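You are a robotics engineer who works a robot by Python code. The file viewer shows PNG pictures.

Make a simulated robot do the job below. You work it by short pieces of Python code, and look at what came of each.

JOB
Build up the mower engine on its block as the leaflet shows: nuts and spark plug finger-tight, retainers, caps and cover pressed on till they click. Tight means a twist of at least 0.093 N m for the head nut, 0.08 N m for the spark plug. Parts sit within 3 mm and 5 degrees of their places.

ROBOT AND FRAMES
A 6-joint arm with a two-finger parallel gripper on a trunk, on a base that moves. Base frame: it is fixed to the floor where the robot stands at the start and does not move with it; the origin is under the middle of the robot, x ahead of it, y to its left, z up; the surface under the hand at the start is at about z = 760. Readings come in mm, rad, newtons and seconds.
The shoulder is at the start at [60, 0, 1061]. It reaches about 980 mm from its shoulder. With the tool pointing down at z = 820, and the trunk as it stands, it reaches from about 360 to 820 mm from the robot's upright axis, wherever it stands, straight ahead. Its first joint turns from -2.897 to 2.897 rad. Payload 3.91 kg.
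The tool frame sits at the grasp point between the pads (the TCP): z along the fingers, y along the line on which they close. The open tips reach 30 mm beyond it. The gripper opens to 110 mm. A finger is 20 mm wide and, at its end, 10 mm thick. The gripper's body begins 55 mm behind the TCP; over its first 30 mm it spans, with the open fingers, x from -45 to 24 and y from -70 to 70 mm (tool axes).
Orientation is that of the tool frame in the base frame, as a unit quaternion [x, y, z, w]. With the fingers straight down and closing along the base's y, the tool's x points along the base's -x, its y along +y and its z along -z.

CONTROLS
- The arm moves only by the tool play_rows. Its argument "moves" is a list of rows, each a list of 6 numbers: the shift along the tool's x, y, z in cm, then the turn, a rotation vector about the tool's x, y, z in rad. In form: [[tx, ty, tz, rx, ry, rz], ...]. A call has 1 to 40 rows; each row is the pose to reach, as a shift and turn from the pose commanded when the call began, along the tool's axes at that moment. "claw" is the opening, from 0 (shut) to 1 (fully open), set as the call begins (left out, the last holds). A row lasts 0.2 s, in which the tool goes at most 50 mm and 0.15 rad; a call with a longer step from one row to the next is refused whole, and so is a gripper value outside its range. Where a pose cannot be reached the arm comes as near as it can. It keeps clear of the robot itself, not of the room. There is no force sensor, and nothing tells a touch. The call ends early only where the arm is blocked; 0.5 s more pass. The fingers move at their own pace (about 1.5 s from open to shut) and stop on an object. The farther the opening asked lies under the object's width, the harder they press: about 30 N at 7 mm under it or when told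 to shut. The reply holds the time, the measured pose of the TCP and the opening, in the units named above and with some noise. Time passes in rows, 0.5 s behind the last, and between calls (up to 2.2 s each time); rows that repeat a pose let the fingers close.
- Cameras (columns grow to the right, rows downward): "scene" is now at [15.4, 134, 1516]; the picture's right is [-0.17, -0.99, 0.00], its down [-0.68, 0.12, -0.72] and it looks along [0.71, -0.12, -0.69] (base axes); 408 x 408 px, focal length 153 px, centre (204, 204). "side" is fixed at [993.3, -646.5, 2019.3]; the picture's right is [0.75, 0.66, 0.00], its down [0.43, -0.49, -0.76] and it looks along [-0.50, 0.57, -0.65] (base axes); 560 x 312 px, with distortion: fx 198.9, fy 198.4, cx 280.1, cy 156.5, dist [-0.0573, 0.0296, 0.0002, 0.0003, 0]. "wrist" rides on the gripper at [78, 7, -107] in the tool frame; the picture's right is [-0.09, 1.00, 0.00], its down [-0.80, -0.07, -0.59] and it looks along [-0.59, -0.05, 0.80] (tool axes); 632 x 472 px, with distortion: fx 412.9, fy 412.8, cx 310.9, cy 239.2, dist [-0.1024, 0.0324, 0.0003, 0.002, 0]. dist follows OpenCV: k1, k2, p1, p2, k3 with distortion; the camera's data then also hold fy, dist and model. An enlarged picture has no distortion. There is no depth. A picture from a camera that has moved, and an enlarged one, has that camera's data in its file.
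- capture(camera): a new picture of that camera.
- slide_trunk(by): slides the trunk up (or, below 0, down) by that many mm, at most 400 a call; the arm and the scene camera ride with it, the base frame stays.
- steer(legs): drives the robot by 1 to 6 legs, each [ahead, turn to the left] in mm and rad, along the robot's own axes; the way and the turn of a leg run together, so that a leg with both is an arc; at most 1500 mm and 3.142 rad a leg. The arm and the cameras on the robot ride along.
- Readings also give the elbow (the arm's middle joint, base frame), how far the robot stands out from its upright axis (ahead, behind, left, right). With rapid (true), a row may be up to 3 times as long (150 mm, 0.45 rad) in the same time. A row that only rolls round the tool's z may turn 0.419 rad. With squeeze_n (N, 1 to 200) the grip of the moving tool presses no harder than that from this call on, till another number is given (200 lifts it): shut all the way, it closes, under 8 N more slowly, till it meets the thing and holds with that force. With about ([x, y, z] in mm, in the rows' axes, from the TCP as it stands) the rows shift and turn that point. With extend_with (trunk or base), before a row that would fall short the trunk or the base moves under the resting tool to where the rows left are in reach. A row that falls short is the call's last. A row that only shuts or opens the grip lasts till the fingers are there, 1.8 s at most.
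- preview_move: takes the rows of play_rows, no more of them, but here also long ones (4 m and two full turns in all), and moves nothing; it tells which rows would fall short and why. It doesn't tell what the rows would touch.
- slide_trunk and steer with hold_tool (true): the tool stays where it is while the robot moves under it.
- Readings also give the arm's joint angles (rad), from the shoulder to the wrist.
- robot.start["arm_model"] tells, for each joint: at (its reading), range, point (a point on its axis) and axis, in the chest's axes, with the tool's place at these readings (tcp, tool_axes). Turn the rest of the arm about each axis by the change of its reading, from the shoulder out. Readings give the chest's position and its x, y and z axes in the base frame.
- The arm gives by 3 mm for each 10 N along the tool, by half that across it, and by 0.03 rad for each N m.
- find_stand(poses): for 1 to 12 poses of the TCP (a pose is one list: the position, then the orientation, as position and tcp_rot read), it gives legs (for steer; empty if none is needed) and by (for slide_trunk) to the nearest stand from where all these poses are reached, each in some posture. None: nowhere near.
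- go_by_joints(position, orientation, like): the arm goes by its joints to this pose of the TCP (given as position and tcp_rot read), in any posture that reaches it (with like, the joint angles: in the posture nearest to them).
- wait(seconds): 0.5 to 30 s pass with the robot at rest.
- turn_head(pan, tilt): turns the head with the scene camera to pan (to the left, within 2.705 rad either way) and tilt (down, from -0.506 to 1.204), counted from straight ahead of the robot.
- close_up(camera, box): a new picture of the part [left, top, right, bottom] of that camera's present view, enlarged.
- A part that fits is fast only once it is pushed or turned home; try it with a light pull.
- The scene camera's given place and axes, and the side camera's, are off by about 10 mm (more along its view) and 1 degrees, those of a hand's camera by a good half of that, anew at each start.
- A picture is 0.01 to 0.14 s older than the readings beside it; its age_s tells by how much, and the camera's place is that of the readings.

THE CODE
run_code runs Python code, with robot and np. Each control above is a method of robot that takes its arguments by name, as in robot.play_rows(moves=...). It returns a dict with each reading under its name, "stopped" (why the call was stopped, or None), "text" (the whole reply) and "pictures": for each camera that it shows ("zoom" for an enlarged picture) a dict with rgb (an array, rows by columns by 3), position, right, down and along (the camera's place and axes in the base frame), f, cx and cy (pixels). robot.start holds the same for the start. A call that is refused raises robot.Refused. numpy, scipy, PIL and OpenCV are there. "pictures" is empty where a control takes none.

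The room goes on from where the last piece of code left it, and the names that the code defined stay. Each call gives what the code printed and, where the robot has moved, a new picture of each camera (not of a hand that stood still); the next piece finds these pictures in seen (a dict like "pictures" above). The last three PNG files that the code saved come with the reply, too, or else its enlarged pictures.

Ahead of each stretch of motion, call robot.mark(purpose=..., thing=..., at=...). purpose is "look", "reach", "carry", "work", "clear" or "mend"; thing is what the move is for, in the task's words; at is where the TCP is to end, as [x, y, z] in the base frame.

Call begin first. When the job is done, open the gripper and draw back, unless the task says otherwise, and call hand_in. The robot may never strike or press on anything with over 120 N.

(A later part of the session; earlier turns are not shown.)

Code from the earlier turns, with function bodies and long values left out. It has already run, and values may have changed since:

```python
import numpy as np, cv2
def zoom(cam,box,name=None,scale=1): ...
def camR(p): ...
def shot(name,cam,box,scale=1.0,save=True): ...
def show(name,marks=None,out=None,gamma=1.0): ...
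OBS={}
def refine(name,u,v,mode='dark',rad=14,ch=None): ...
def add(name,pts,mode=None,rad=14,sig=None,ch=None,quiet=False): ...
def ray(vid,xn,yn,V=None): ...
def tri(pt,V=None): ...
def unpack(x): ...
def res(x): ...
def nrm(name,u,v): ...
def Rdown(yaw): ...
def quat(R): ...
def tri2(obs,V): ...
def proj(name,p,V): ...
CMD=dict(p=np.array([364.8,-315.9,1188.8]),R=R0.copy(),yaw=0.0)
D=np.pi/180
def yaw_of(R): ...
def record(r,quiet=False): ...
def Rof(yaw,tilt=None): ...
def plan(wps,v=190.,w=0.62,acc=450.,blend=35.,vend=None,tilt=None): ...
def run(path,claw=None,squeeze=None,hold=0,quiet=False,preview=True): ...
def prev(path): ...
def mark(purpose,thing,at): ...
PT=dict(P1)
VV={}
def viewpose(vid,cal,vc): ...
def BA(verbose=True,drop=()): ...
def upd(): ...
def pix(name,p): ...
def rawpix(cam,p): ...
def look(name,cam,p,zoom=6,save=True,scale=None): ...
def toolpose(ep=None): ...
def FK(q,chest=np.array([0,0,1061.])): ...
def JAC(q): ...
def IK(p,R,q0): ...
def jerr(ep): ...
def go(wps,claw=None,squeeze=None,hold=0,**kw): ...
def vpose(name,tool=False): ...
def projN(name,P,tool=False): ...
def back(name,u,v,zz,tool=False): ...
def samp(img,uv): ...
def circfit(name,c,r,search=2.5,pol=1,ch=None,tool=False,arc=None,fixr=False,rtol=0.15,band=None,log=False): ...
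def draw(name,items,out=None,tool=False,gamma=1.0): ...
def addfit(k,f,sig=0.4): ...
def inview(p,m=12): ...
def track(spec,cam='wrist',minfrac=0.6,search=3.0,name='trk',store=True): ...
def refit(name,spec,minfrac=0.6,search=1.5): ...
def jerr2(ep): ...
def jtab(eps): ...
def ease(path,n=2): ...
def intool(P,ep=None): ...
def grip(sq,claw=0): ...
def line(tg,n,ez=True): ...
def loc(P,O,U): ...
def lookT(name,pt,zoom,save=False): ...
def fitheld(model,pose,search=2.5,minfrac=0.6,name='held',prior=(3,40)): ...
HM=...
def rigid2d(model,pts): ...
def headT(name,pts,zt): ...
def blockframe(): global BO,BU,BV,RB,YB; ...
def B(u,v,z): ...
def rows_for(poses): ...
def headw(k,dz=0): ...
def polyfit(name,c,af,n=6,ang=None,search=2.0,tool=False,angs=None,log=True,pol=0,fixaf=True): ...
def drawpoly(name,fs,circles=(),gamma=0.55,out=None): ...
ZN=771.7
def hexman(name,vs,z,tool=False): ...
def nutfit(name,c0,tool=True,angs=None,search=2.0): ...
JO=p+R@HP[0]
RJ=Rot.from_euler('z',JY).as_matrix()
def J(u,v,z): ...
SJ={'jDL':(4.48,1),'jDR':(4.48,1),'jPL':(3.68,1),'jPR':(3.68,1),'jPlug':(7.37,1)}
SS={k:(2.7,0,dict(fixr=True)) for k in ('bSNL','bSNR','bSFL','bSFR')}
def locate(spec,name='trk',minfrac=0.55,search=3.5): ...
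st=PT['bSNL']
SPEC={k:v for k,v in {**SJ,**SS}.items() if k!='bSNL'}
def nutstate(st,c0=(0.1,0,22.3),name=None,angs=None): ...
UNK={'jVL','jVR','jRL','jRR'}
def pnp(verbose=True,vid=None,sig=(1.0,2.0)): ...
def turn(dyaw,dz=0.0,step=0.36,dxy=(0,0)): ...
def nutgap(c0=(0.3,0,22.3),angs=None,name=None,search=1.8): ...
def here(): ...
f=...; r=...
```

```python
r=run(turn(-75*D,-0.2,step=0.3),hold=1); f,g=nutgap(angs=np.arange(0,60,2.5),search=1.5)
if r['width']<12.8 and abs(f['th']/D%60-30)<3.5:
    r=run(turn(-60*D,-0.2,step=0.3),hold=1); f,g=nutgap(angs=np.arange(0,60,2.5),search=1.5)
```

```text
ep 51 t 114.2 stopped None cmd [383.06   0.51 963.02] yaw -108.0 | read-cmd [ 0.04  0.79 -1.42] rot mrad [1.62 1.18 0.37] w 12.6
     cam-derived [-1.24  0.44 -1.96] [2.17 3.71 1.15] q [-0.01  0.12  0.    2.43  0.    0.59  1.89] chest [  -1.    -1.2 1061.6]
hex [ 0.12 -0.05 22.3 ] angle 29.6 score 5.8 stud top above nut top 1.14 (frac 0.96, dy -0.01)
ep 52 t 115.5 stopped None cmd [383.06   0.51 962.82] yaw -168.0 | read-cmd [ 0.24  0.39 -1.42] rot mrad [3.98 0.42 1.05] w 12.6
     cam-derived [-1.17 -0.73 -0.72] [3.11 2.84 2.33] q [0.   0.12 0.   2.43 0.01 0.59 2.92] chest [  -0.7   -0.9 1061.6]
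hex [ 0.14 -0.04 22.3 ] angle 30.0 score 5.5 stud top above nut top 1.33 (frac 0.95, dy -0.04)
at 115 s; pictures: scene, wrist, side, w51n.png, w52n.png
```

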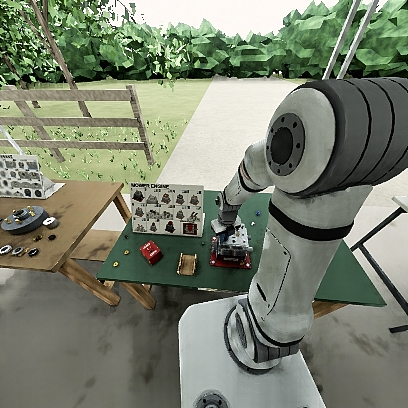

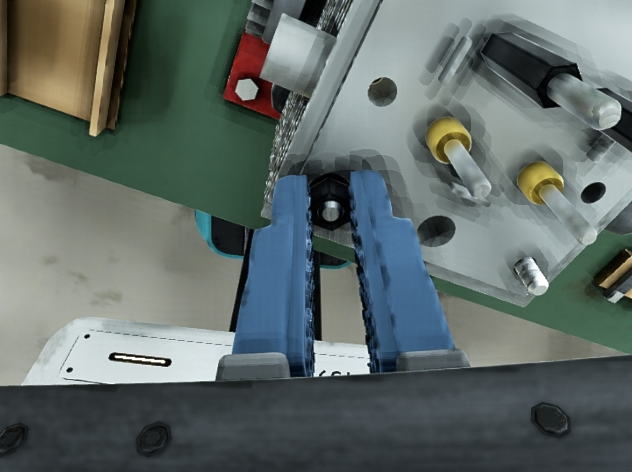

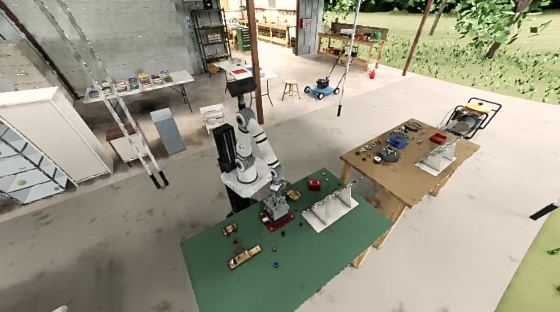

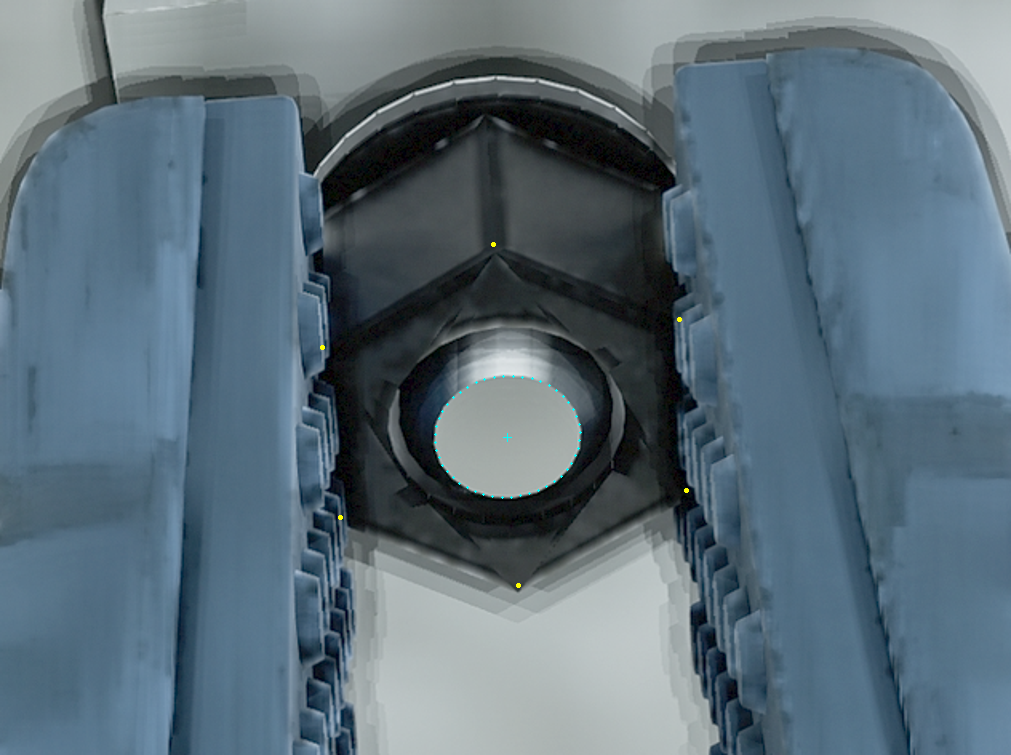

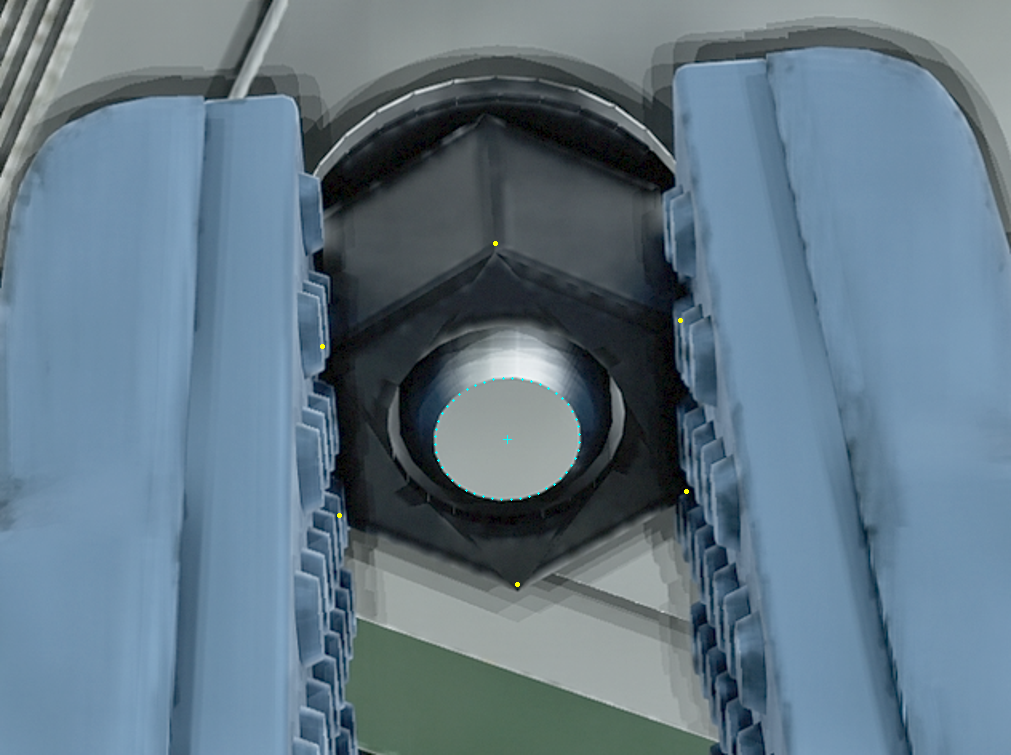

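```python
run([here()]+turn(300*D,0.0,step=0.40),claw=21)
f,g=nutgap(angs=np.arange(0,60,2.5),search=2.5)
def free(r,f): return r['width']<12.85 and abs(f['th']/D%60-30)<3.5
r=run([here()]+turn(-80*D,-0.2,step=0.3),claw=0,squeeze=16,hold=1); f,g=nutgap(angs=np.arange(0,60,2.5),search=1.5)
for i in range(3):
    if not free(r,f): break
    r=run(turn(-73*D,-0.2,step=0.3),hold=1); g0=g; f,g=nutgap(angs=np.arange(0,60,2.5),search=1.5)
    if g-g0<0.12: break
```

```text
ep 53 t 119.4 stopped None cmd [383.06   0.51 962.82] yaw 132.0 | read-cmd [-0.36 -0.21 -0.22] rot mrad [1.63 3.65 6.18] w 21.5
     cam-derived [-2.39 -0.22  0.03] [2.03 2.45 6.54] q [ 0.    0.12  0.    2.43  0.    0.6  -2.31] chest [  -0.9   -1.2 1061.6]
hex [ 0.6  -0.18 22.3 ] angle 29.8 score 6.8 stud top above nut top 1.23 (frac 0.96, dy 0.01)
ep 54 t 121.8 stopped None cmd [383.06   0.51 962.62] yaw 52.0 | read-cmd [-1.16  0.29  1.38] rot mrad [ 3.55 -2.72 -5.32] w 12.4
     cam-derived [-2.15  0.64 -0.63] [ 1.75 -3.51 -6.58] q [ 0.    0.12  0.    2.43  0.01  0.59 -0.91] chest [  -1.    -1.2 1061.6]
hex [ 0.63 -0.03 22.3 ] angle 31.0 score 5.9 stud top above nut top 1.51 (frac 0.89, dy 0.01)
ep 55 t 123.4 stopped None cmd [383.06   0.51 962.42] yaw -21.0 | read-cmd [-1.36  0.29 -0.02] rot mrad [0.73 3.93 0.37] w 12.4
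     cam-derived [-1.61 -0.06  1.08] [0.84 3.94 0.75] q [-0.    0.12  0.    2.43  0.    0.59  0.36] chest [  -1.4   -1.1 1061.6]
hex [ 0.71 -0.06 22.3 ] angle 30.2 score 5.9 stud top above nut top 1.80 (frac 0.96, dy 0.01)
ep 56 t 125.0 stopped None cmd [383.06   0.51 962.22] yaw -94.0 | read-cmd [-1.46  1.59 -0.42] rot mrad [-1.27  4.29 -2.34] w 12.4
     cam-derived [-1.22  0.6  -0.77] [ 1.12  2.9  -1.63] q [-0.01  0.12  0.    2.43  0.    0.6   1.65] chest [  -1.1   -1.  1061.5]
hex [ 0.73 -0.11 22.3 ] angle 30.3 score 5.8 stud top above nut top 2.03 (frac 0.93, dy 0.04)
ep 57 t 126.4 stopped None cmd [383.06   0.51 962.02] yaw -167.0 | read-cmd [-0.36  1.09 -0.92] rot mrad [ 3.97  0.45 -0.5 ] w 12.4
     cam-derived [-2.31 -0.31 -0.92] [2.7  2.87 0.82] q [0.   0.12 0.   2.43 0.01 0.59 2.91] chest [  -1.    -0.9 1061.6]
hex [ 0.71 -0.05 22.3 ] angle 30.3 score 5.8 stud top above nut top 2.29 (frac 0.97, dy -0.02)
at 126 s; pictures: scene, wrist, side, w55n.png, w56n.png, w57n.png
```

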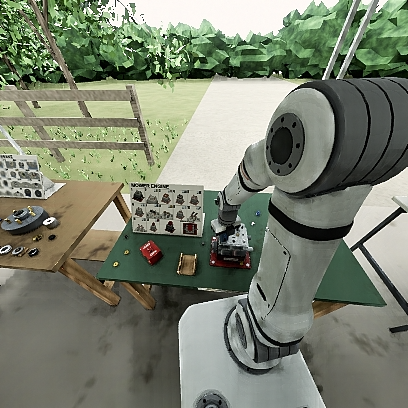

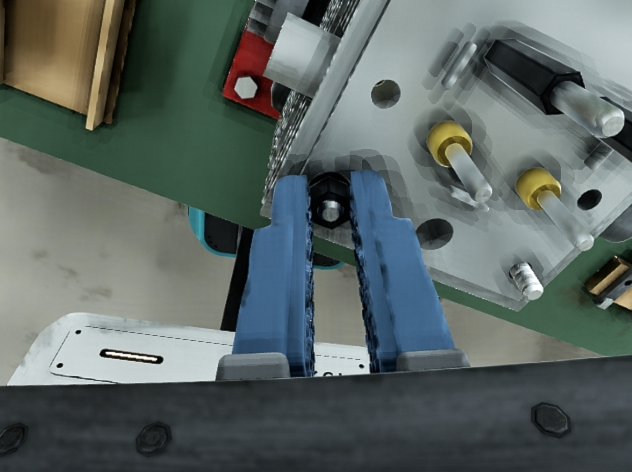

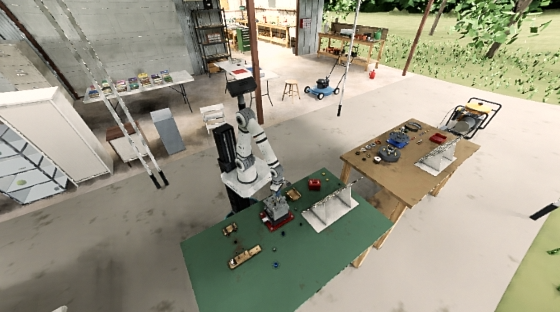

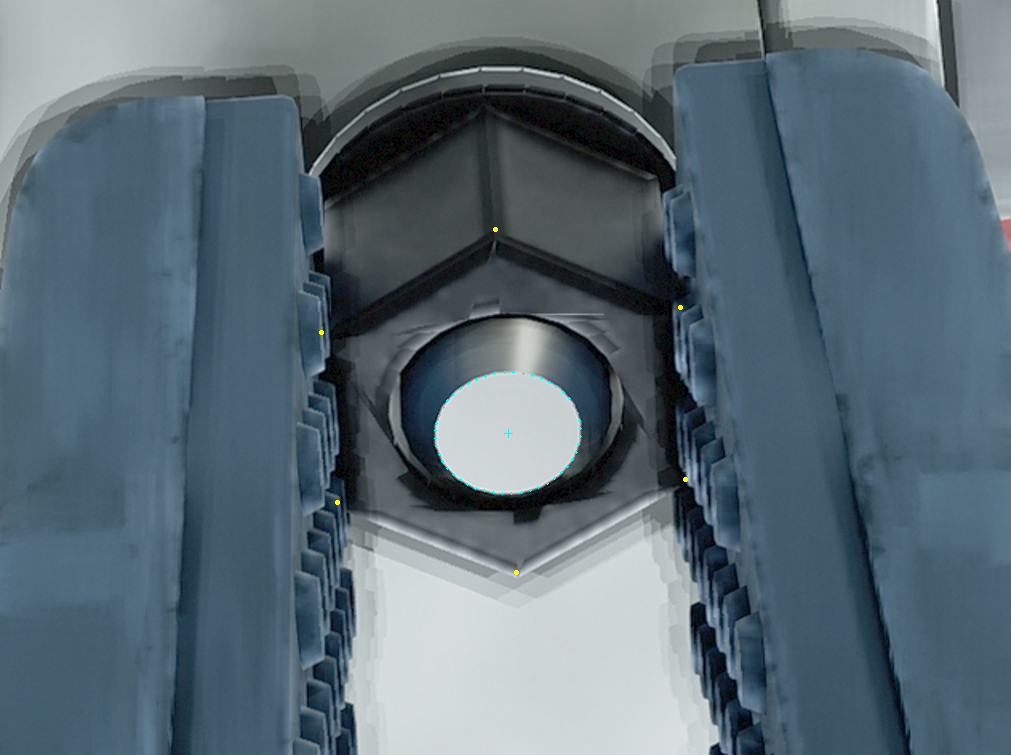

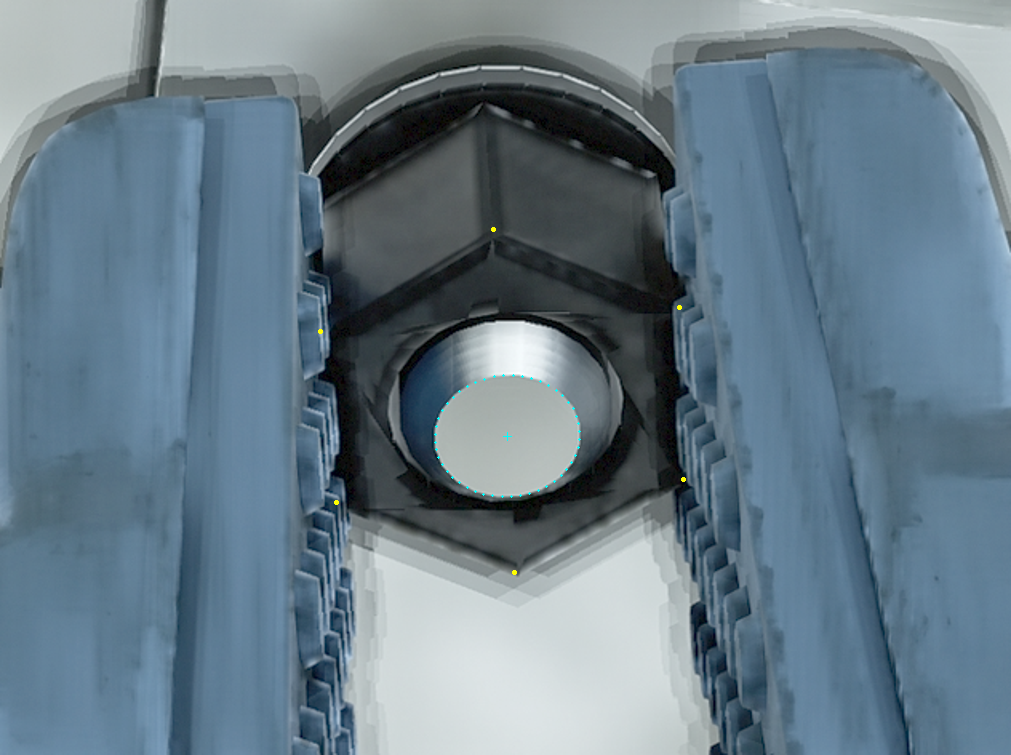

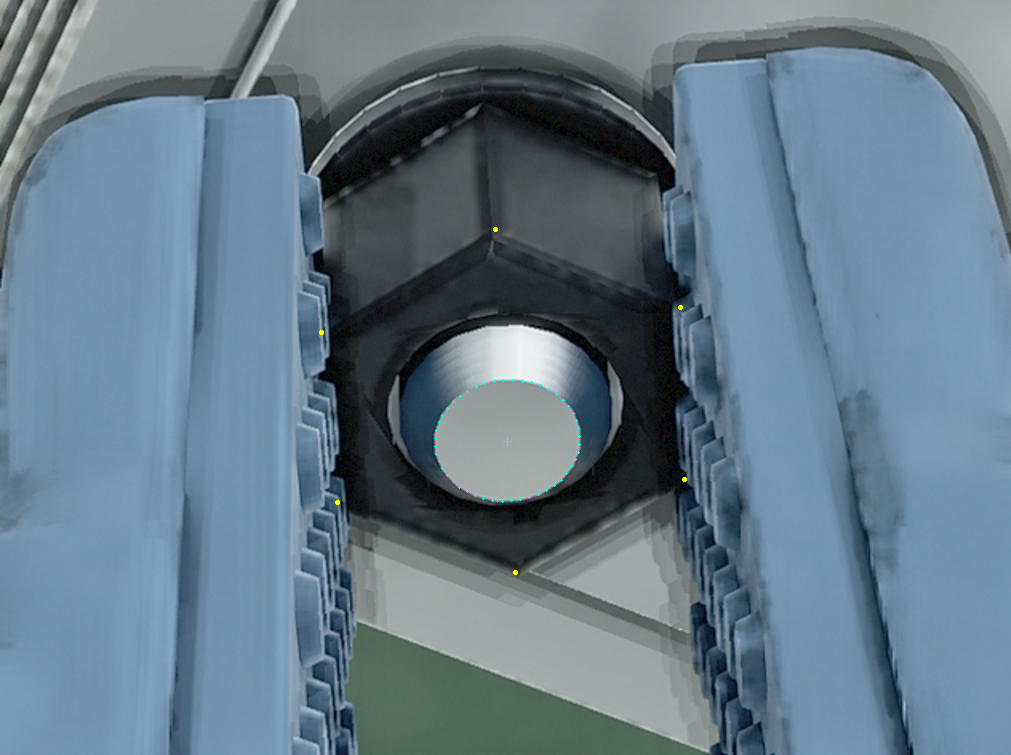

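```python
run([here()]+turn(300*D,0.0,step=0.40),claw=21)
f,g=nutgap(angs=np.arange(0,60,2.5),search=2.5)
r=run([here()]+turn(-75*D,-0.2,step=0.3),claw=0,squeeze=16,hold=1); g0=g; f,g=nutgap(angs=np.arange(0,60,2.5),search=1.5)
for i in range(3):
    if not free(r,f): break
    r=run(turn(-45*D,-0.15,step=0.3),hold=1); g0=g; f,g=nutgap(angs=np.arange(0,60,2.5),search=1.5)
    if g-g0<0.06: break
```

```text
ep 58 t 130.2 stopped None cmd [383.06   0.51 962.02] yaw 133.0 | read-cmd [-0.86 -0.81 -1.32] rot mrad [2.63 1.04 1.33] w 21.7
     cam-derived [-2.93 -1.23 -0.7 ] [ 0.11  2.23 -0.29] q [ 0.    0.12  0.    2.43  0.    0.59 -2.32] chest [  -0.8   -1.2 1061.6]
hex [ 0.25 -0.46 22.3 ] angle 29.3 score 7.1 stud top above nut top 2.33 (frac 0.96, dy -0.00)
ep 59 t 132.6 stopped None cmd [383.06   0.51 961.82] yaw 58.0 | read-cmd [-1.06  0.59 -0.42] rot mrad [ 1.94 -3.5   2.68] w 12.5
     cam-derived [-1.77 -1.37  0.79] [-0.4  -4.97  1.97] q [ 0.    0.12  0.    2.44  0.    0.59 -1.02] chest [  -1.    -0.9 1061.6]
hex [ 0.76 -0.05 22.3 ] angle 30.4 score 6.1 stud top above nut top 2.56 (frac 0.86, dy 0.01)
ep 60 t 133.8 stopped None cmd [383.06   0.51 961.67] yaw 13.0 | read-cmd [-1.26  0.99 -0.47] rot mrad [ 4.2  -1.53 -2.49] w 12.5
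     cam-derived [-1.61 -0.58 -0.46] [ 2.88  0.32 -2.64] q [ 0.    0.12  0.    2.43  0.01  0.59 -0.23] chest [  -1.1   -0.9 1061.6]
hex [ 0.77  0.02 22.3 ] angle 30.3 score 5.8 stud top above nut top 2.69 (frac 0.97, dy 0.01)
ep 61 t 134.8 stopped None cmd [383.06   0.51 961.52] yaw -32.0 | read-cmd [-0.66  0.39 -0.52] rot mrad [6.32 0.27 1.63] w 12.5
     cam-derived [-2.2   0.66 -0.06] [ 3.31  3.06 -0.07] q [0.   0.12 0.   2.43 0.01 0.59 0.55] chest [  -0.9   -0.9 1061.6]
hex [ 0.8  -0.05 22.3 ] angle 30.0 score 5.8 stud top above nut top 2.86 (frac 0.96, dy 0.06)
ep 62 t 136.2 stopped None cmd [383.06   0.51 961.37] yaw -77.0 | read-cmd [-0.36  0.79 -0.57] rot mrad [-1.24 -1.56 -3.08] w 12.5
     cam-derived [-1.41 -0.55 -0.37] [ 1.37 -0.09 -3.6 ] q [-0.    0.12  0.    2.43  0.    0.59  1.35] chest [  -1.    -0.9 1061.6]
hex [ 0.8  -0.06 22.3 ] angle 29.1 score 5.6 stud top above nut top 3.00 (frac 0.93, dy 0.04)
at 136 s; pictures: scene, wrist, side, w60n.png, w61n.png, w62n.png
```

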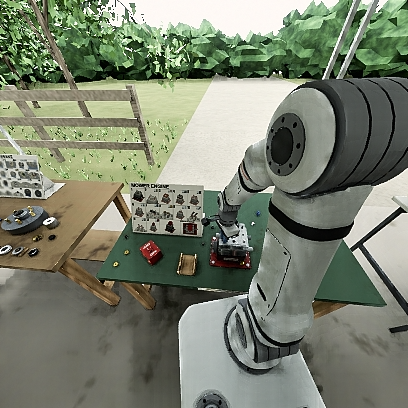

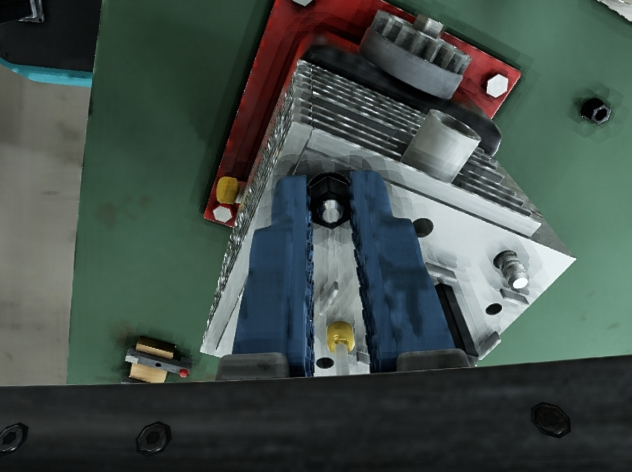

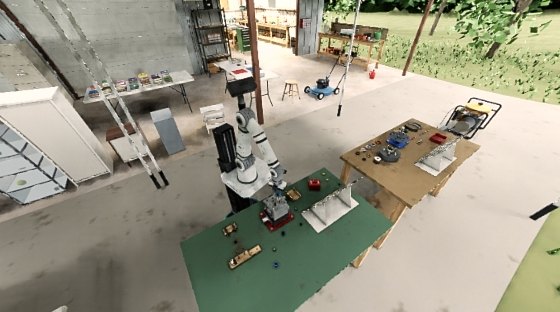

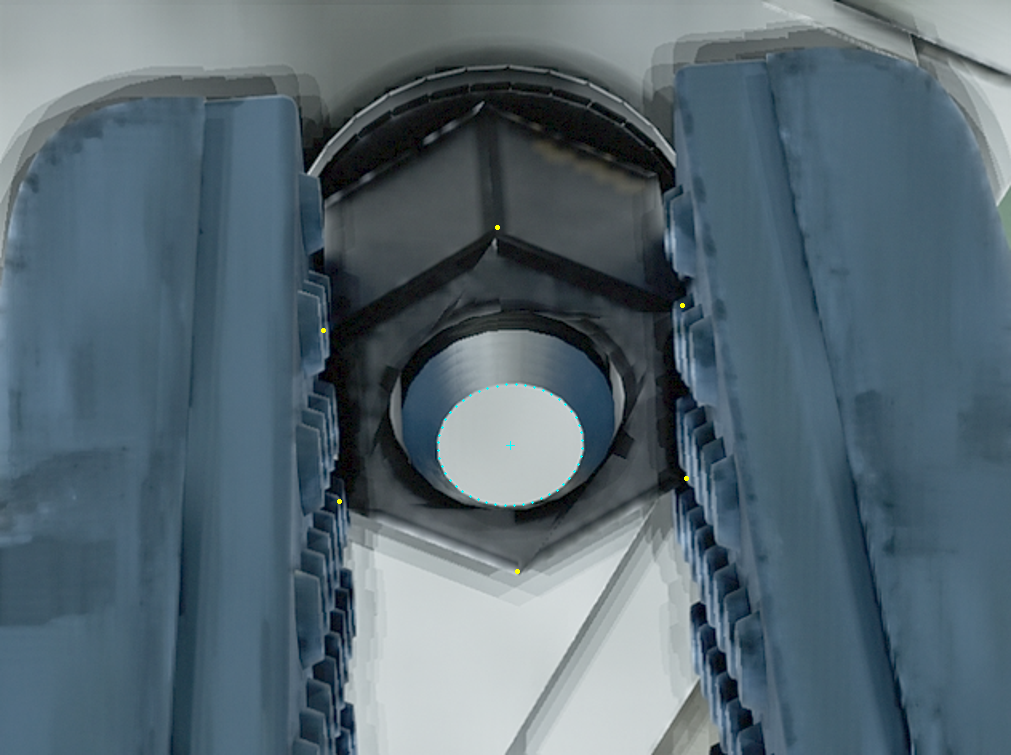

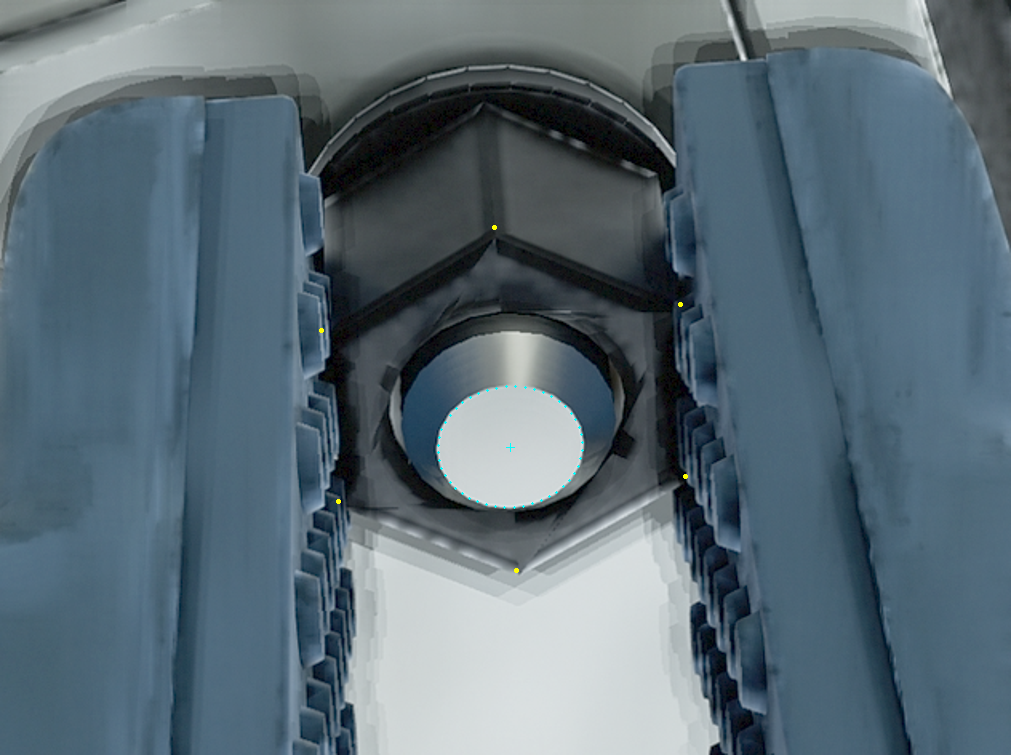

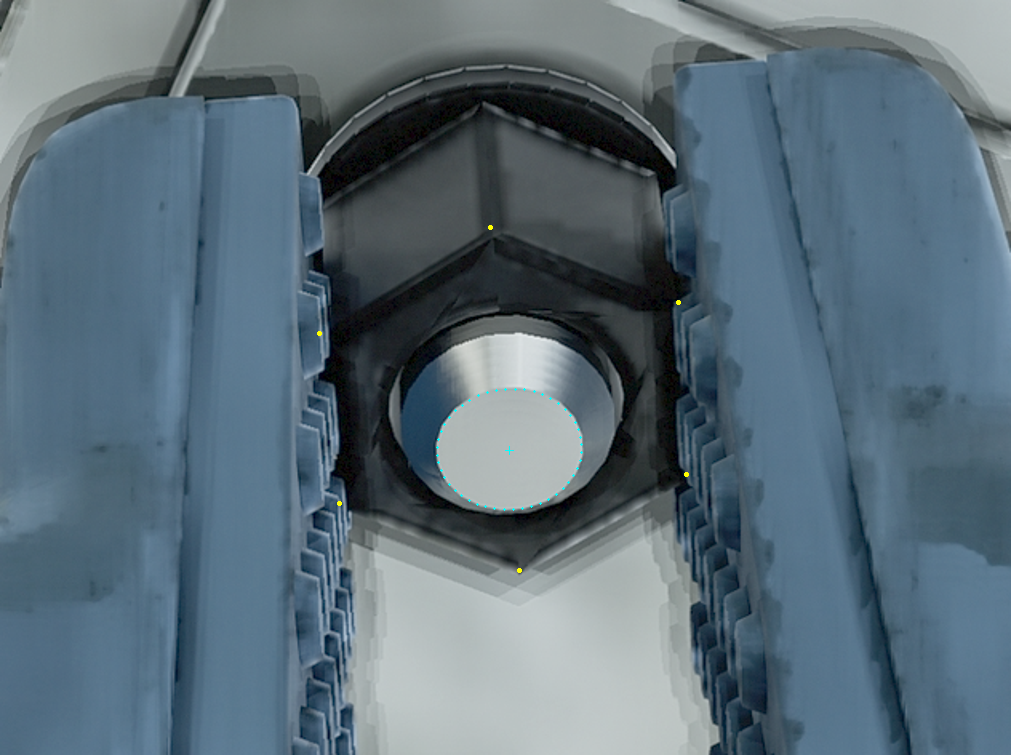

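```python
for i in range(3):
    r=run(turn(-25*D,-0.05,step=0.2),hold=1); g0=g; f,g=nutgap(angs=np.arange(0,60,2.5),search=1.5)
    if not free(r,f): break
```

```text
ep 63 t 137.3 stopped None cmd [383.06   0.51 961.32] yaw -102.0 | read-cmd [-0.16  0.29 -0.62] rot mrad [ 4.07 -1.85  2.5 ] w 13.6
     cam-derived [-1.88 -0.93 -0.27] [ 1.74 -0.88  2.06] q [-0.    0.12  0.    2.43  0.01  0.59  1.78] chest [  -0.9   -1.3 1061.6]
hex [ 1.27 -0.14 22.3 ] angle 15.4 score 6.9 stud top above nut top 2.97 (frac 0.85, dy 0.08)
at 137 s; pictures: scene, wrist, side, w63n.png
```

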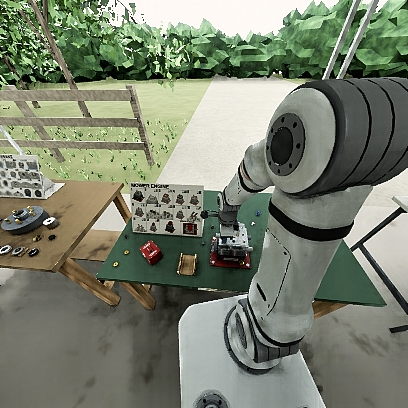

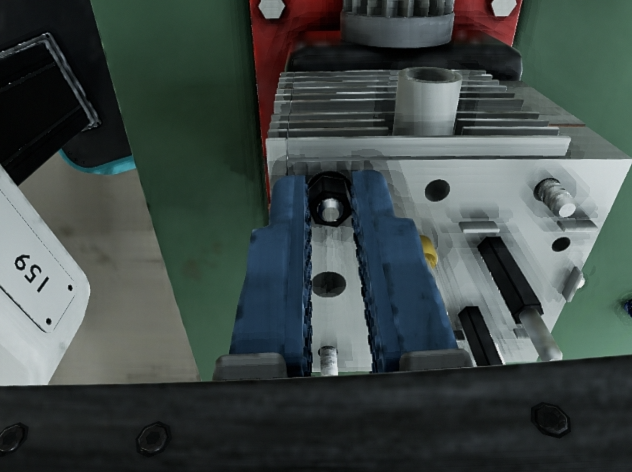

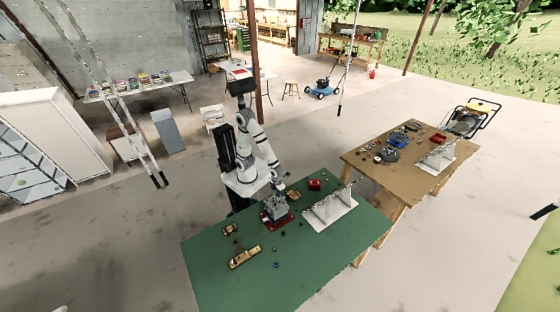

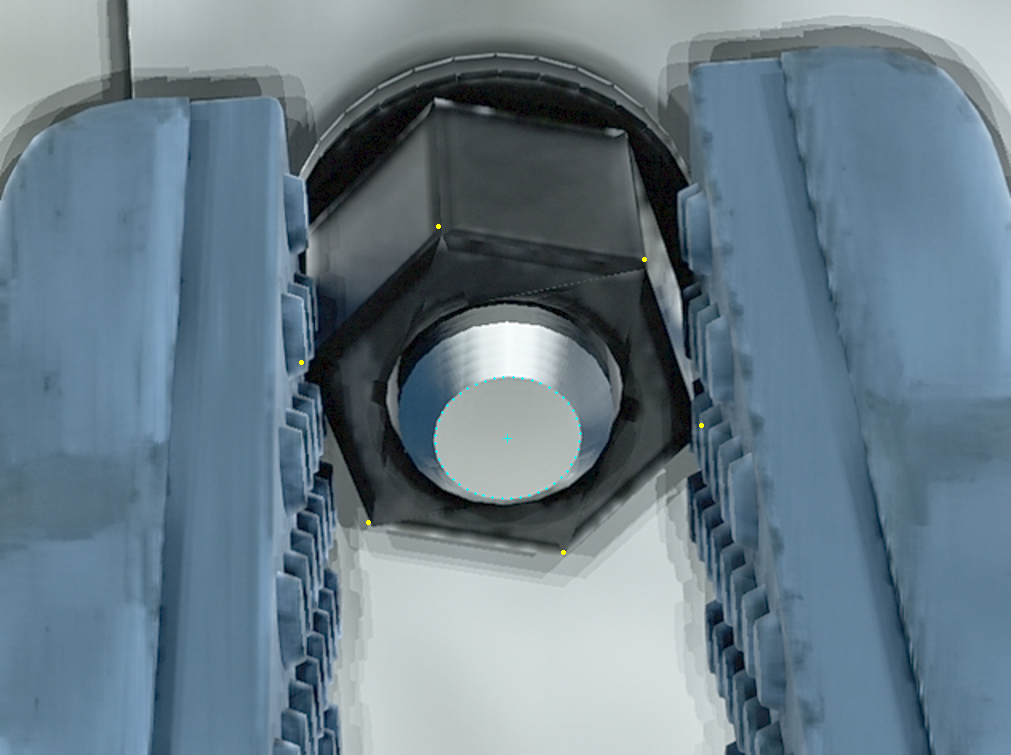

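```python
r=run([here()]+turn(-8*D,0,step=0.1),claw=0,squeeze=25,hold=1); f,g=nutgap(angs=np.arange(0,60,2.5),search=2)
locate(SPEC,name=None);
```

```text
ep 64 t 138.3 stopped None cmd [383.06   0.51 961.32] yaw -110.0 | read-cmd [-0.16  0.29 -0.62] rot mrad [ 1.15 -1.64  8.08] w 13.5
     cam-derived [-0.94  1.04 -0.01] [ 2.22 -1.24  7.73] q [-0.    0.12  0.    2.43  0.    0.59  1.91] chest [  -1.    -1.2 1061.6]
hex [ 1.22 -0.09 22.3 ] angle 14.8 score 6.9 stud top above nut top 2.97 (frac 0.88, dy 0.06)
   jDL d [0.64 0.39] r 4.49 frac 0.96 rms 0.031 g 64 
   jDR d [-1.3  -1.29] r 4.14 frac 0.12 rms 0.050 g 51 REJECT
   jPL d [ 0.42 -0.08] r 3.70 frac 1.00 rms 0.028 g 94 
   jPR d [ 0.09 -0.11] r 3.72 frac 0.47 rms 0.026 g 95 REJECT
   jPlug d [0.24 0.7 ] r 7.37 frac 0.93 rms 0.040 g 57 
   bSFL d [0.52 0.34] r 2.70 frac 0.80 rms 0.026 g 100 
   jVL d [ 1.44 -1.47] r 2.09 frac 0.80 rms 0.030 g 38 
   jRL d [ 0.65 -0.69] r 2.02 frac 0.71 rms 0.017 g 83 
pnp {'jDL': 1.4, 'jPL': 1.6, 'jPlug': 0.9, 'bSFL': 0.9}
   true-cmd [-1.42  0.31 -0.17] rot [ 2.59 -0.12 11.68]
at 138 s; pictures: scene, wrist, side, w64n.png
```

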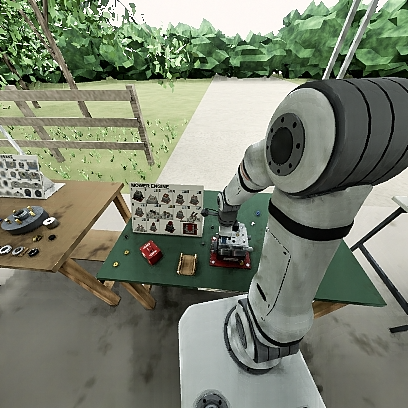

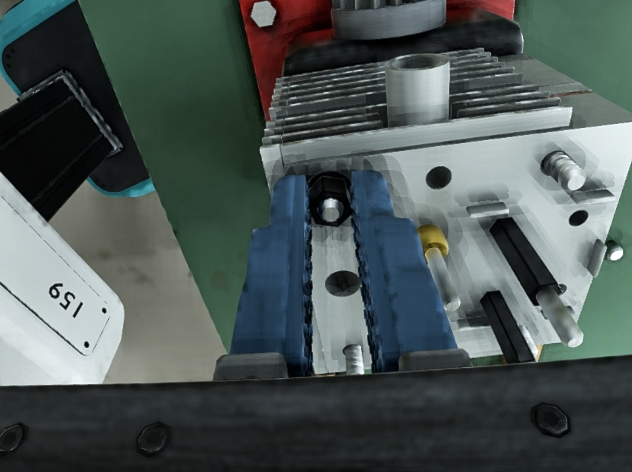

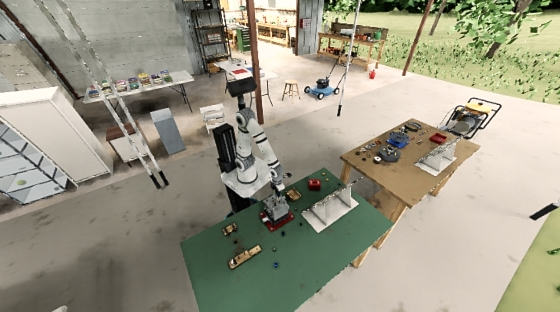

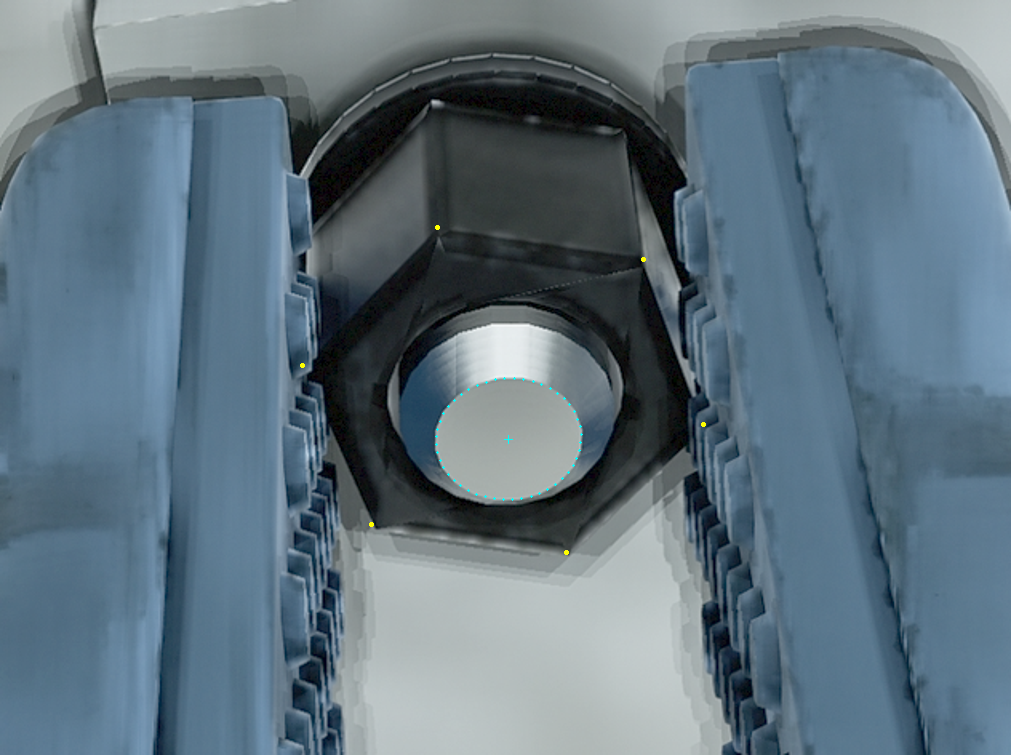

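```python
for k in UNK:
    ob=[(v,o) for (v,kk),o in OBS.items() if kk==k]; print(k,[v[1] for v,_ in ob])
    if len(ob)>1:
        upd(); P_=tri(k,VV); print('  ',RJ.T@(P_-JO))
look('w64r','wrist',J(50,29,2),4); look('w64q','wrist',J(15,29,2),4)
for nm in ('w64r','w64q'):
    mk={}
    for u in (5,10,15,20,25,40,45,50,55,60):
        for z in (0,5): mk[f'{u},{z}']=pix(nm,J(u,29.5,z))
    show(nm,mk)
```

```text
jRR []
jRL [64]
jVR [42, 43]
   [ -4.46 -19.83  35.23]
jVL [42, 43, 46, 48, 64]
   [-4.02 19.07 36.55]
at 138 s; pictures: w64r.png, w64q.png
```

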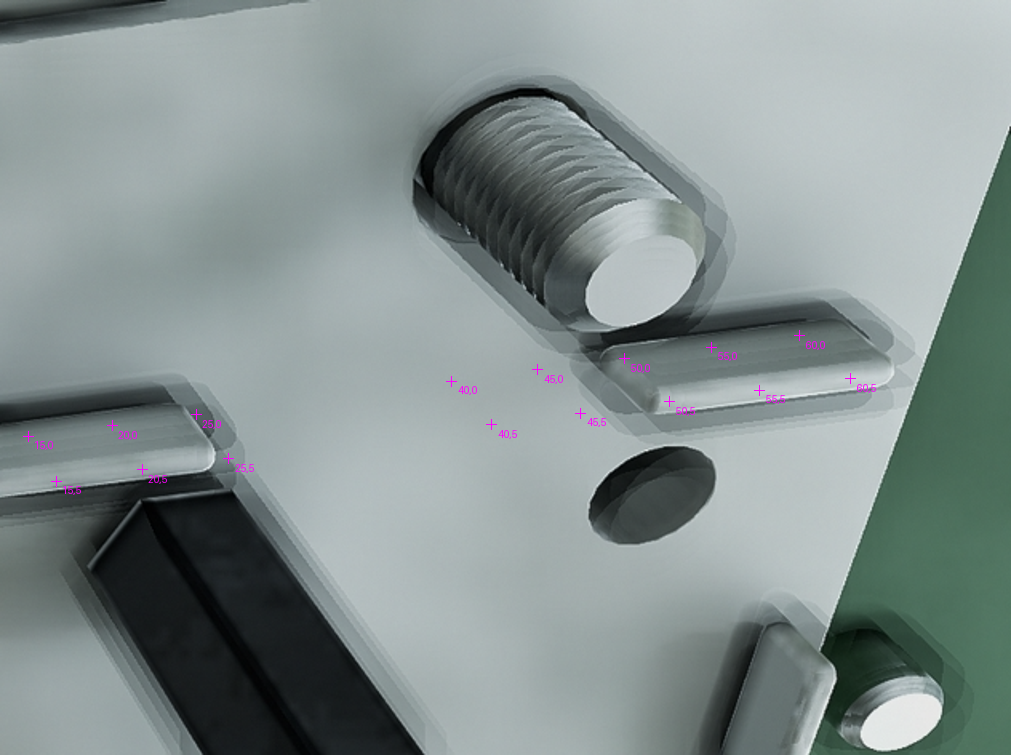

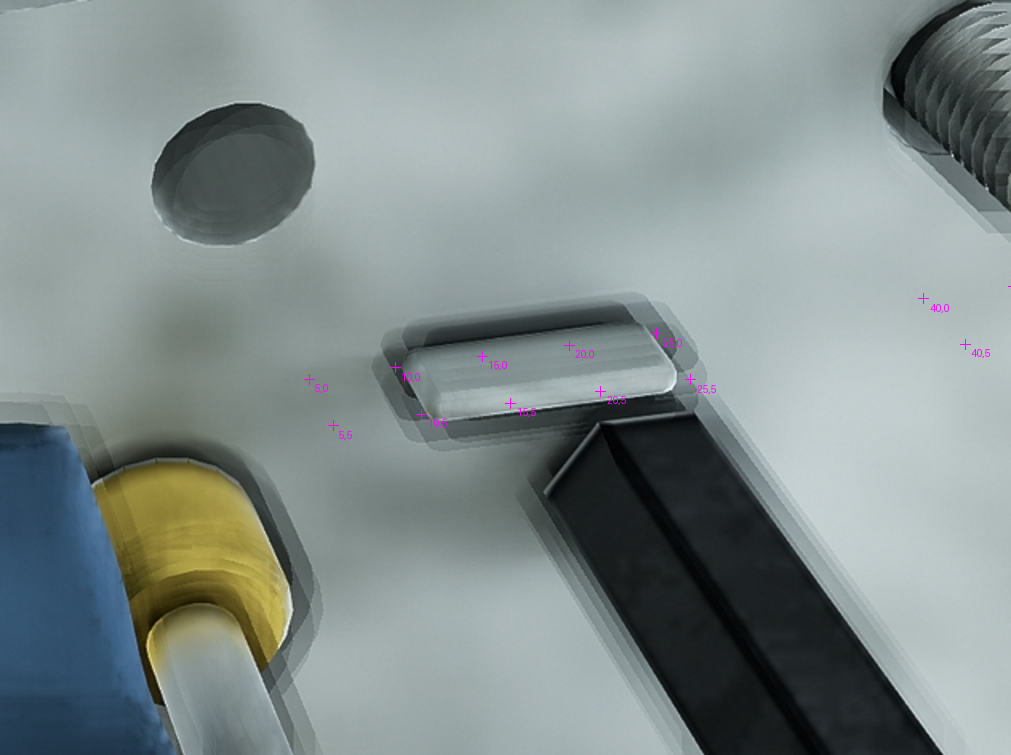

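```python
for k,m in dict(VL=(-4,19,36.5),VR=(-4,-19,36.5)).items(): HM[k]=m; PT['j'+k]=J(*m)
SPEC={**SJ,**SS}; SPEC.update({k:(2.05,0,dict(rtol=0.1,search=2.5)) for k in UNK})
na=PT['nutA'].copy(); c=CMD['p'].copy(); yA=102.3*D
mark('clear','first head nut',c+[0,0,60])
run([here()],claw=24)
mark('reach','second head nut',[na[0],na[1],796])
pa=ease(plan([([c[0],c[1],1000],None),([c[0]+15,c[1],1035],CMD['yaw']+25*D),([na[0]-15,na[1]-20,1010],yA-8*D),([na[0]-2,na[1]-12,920],yA),([na[0],na[1]-4,850],yA)],blend=[10,20,30,20],w=0.72,acc=350),2)
t=prev(pa); print(len(pa),t); assert 'every row' in t
run(pa,hold=1)
look('w66','wrist',na,4.5); show('w66',gamma=0.55)
look('s66','scene',na+[0,30,130],4); look('d66','side',na+[0,30,130],6);
```

```text
ep 65 t 139.1 stopped None cmd [383.06   0.51 961.32] yaw -110.0 | read-cmd [-0.86  1.59 -1.12] rot mrad [ 1.64  1.15 -1.92] w 24.2
     cam-derived [-2.76 -1.64 -1.38] [ 2.03 -0.5  -2.74] q [-0.    0.12  0.    2.43  0.    0.58  1.92] chest [  -0.8   -1.2 1061.5]
35 every row is in reach
ep 66 t 146.4 stopped None cmd [585.78   1.71 850.  ] yaw 102.3 | read-cmd [-1.28  0.39  0.9 ] rot mrad [-1.56  1.25 -2.11] w 24.2
     cam-derived [-1.54  0.9  -1.36] [ 0.13  2.89 -1.59] q [-0.01  0.7   0.    1.84 -0.    0.59 -1.78] chest [  -0.8   -1.2 1061.6]
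at 146 s; pictures: scene, wrist, side, w66.png, s66.png, d66.png
```

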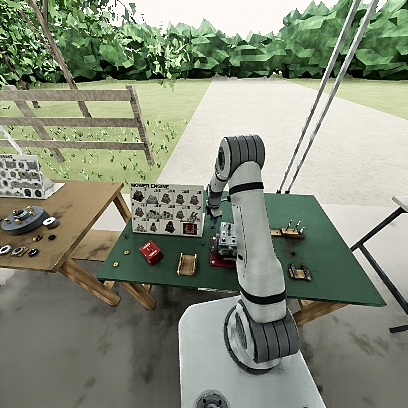

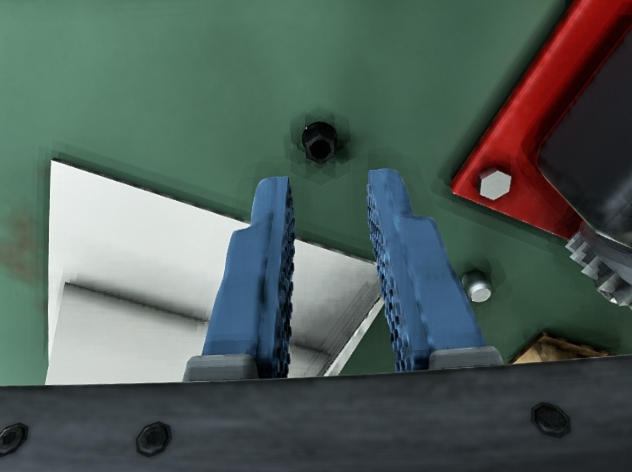

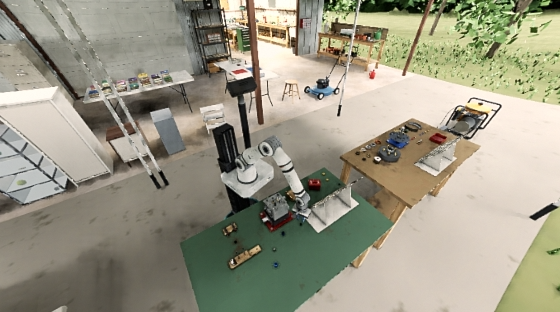

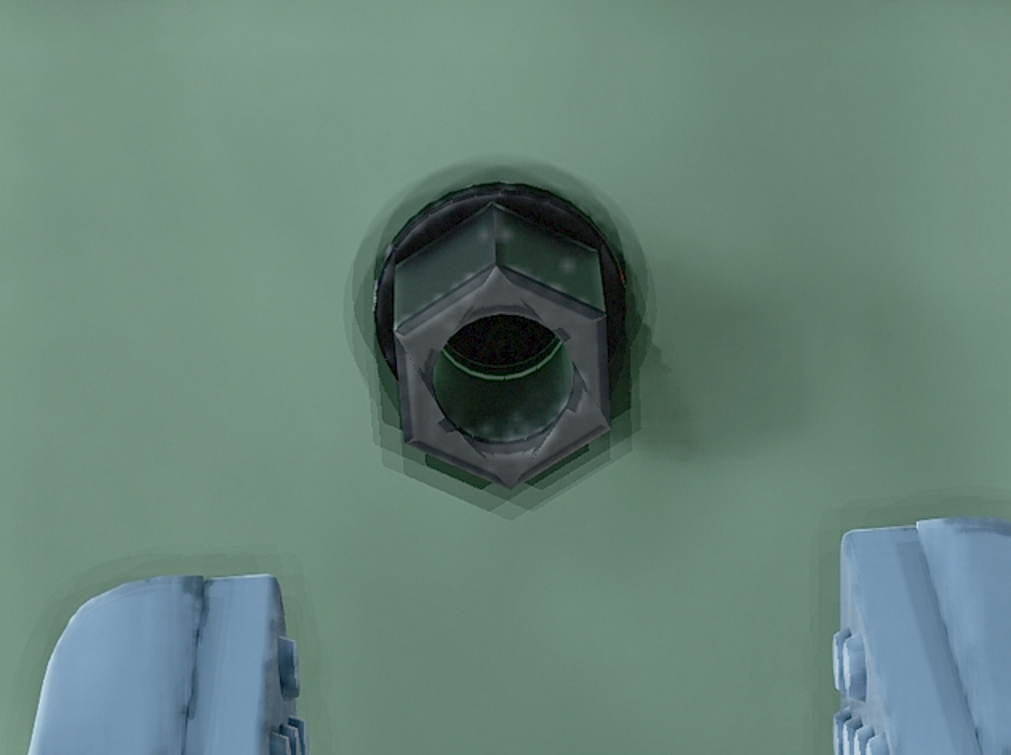

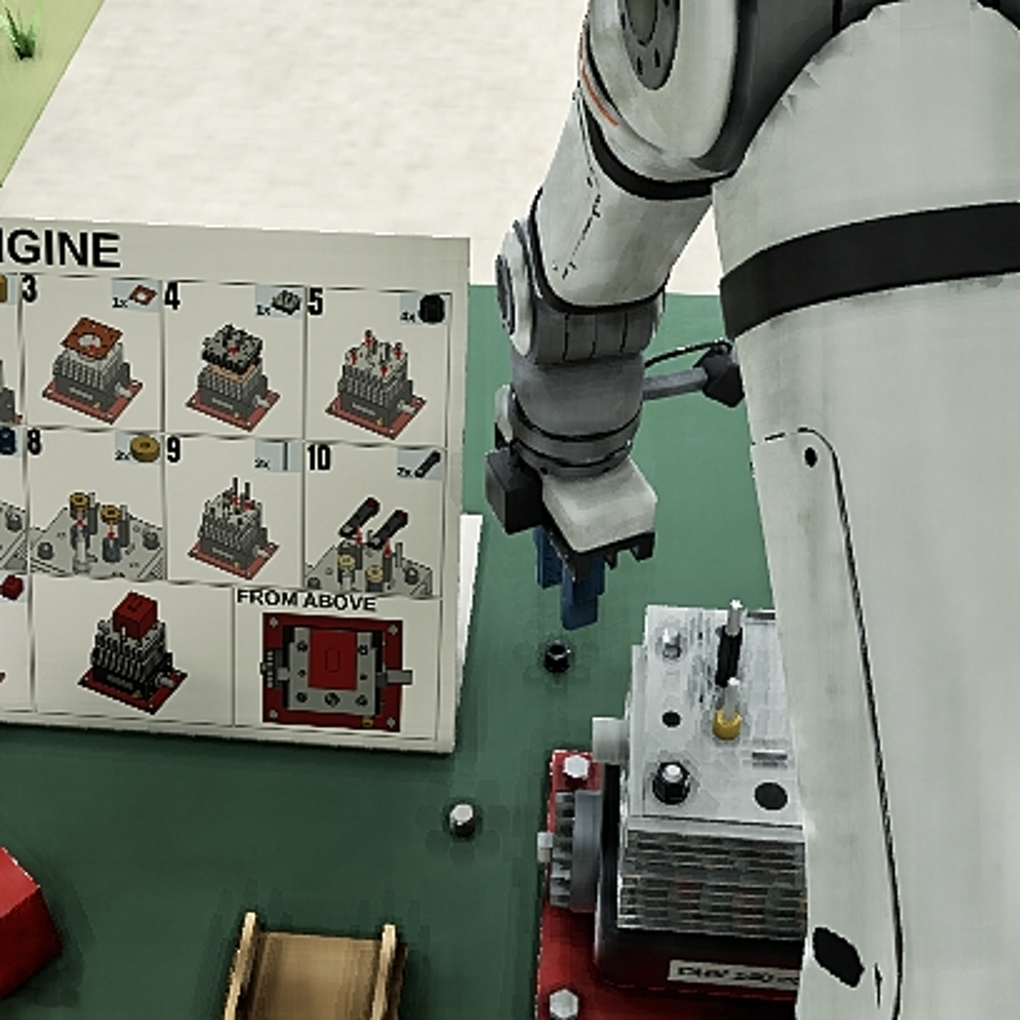

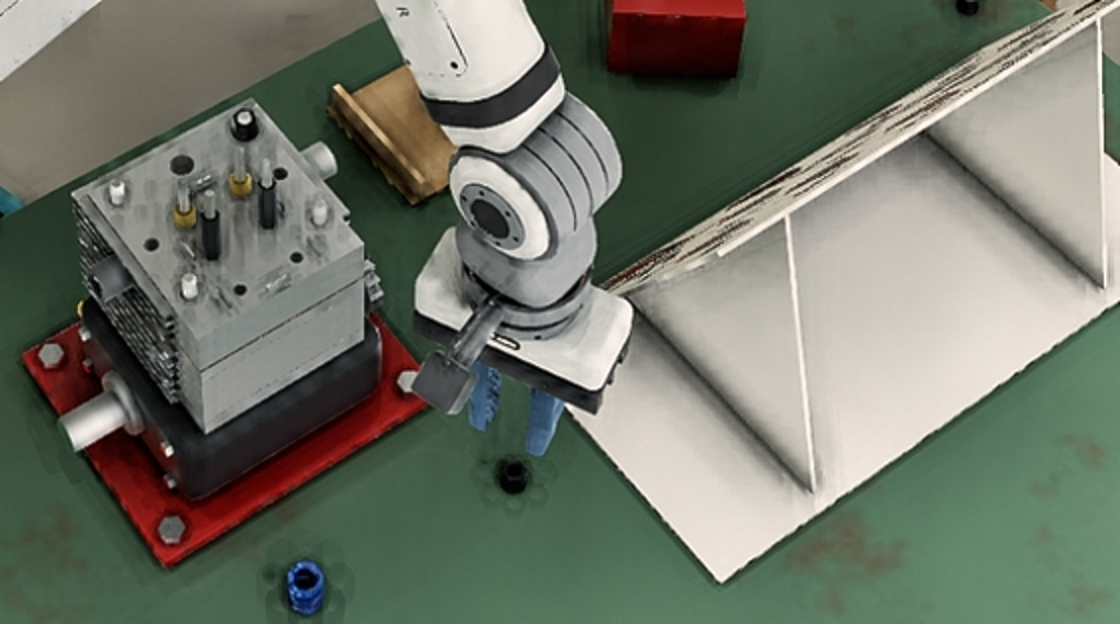

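```python
BIAS=np.array([-1.5,0.2,-0.5])
cN,th,af=hexman('w66',[(496,265),(607,318),(611,430),(511,490),(403,444),(395,331)],ZN); print(cN,PT['nutA'],th/D%60,af)
na=PT['nutA']; tg=np.array([na[0],na[1],771.5+23.7])-BIAS
run(ease(plan([(tg+[0,0,25],None),(tg,None)],v=80,acc=160,blend=8),3))
lookT('w67',[0,0,26],4.5); f=nutfit('w67',[0,0,23.7],angs=[27,30,33],search=3); print(f['c'],f['af'],f['th']/D,f['score']); drawpoly('w67',[f])
```

```text
[585.88   5.71 771.7 ] [585.78   5.71 771.9 ] 11.423839362482296 12.878301800453727
ep 67 t 148.3 stopped None cmd [587.28   5.51 795.7 ] yaw 102.3 | read-cmd [-0.88 -0.91 -1.  ] rot mrad [-1.56  1.25 -2.11] w 24.2
     cam-derived [-2.82 -1.17 -1.  ] [-1.52  1.76 -1.57] q [-0.01  0.82  0.    1.83 -0.    0.5  -1.77] chest [  -0.9   -1.2 1061.6]
[-1.69 -0.38 23.7 ] 13.028330311071414 30.670798208399916 4.3755814235004165
at 148 s; pictures: scene, wrist, side, w67.png
```

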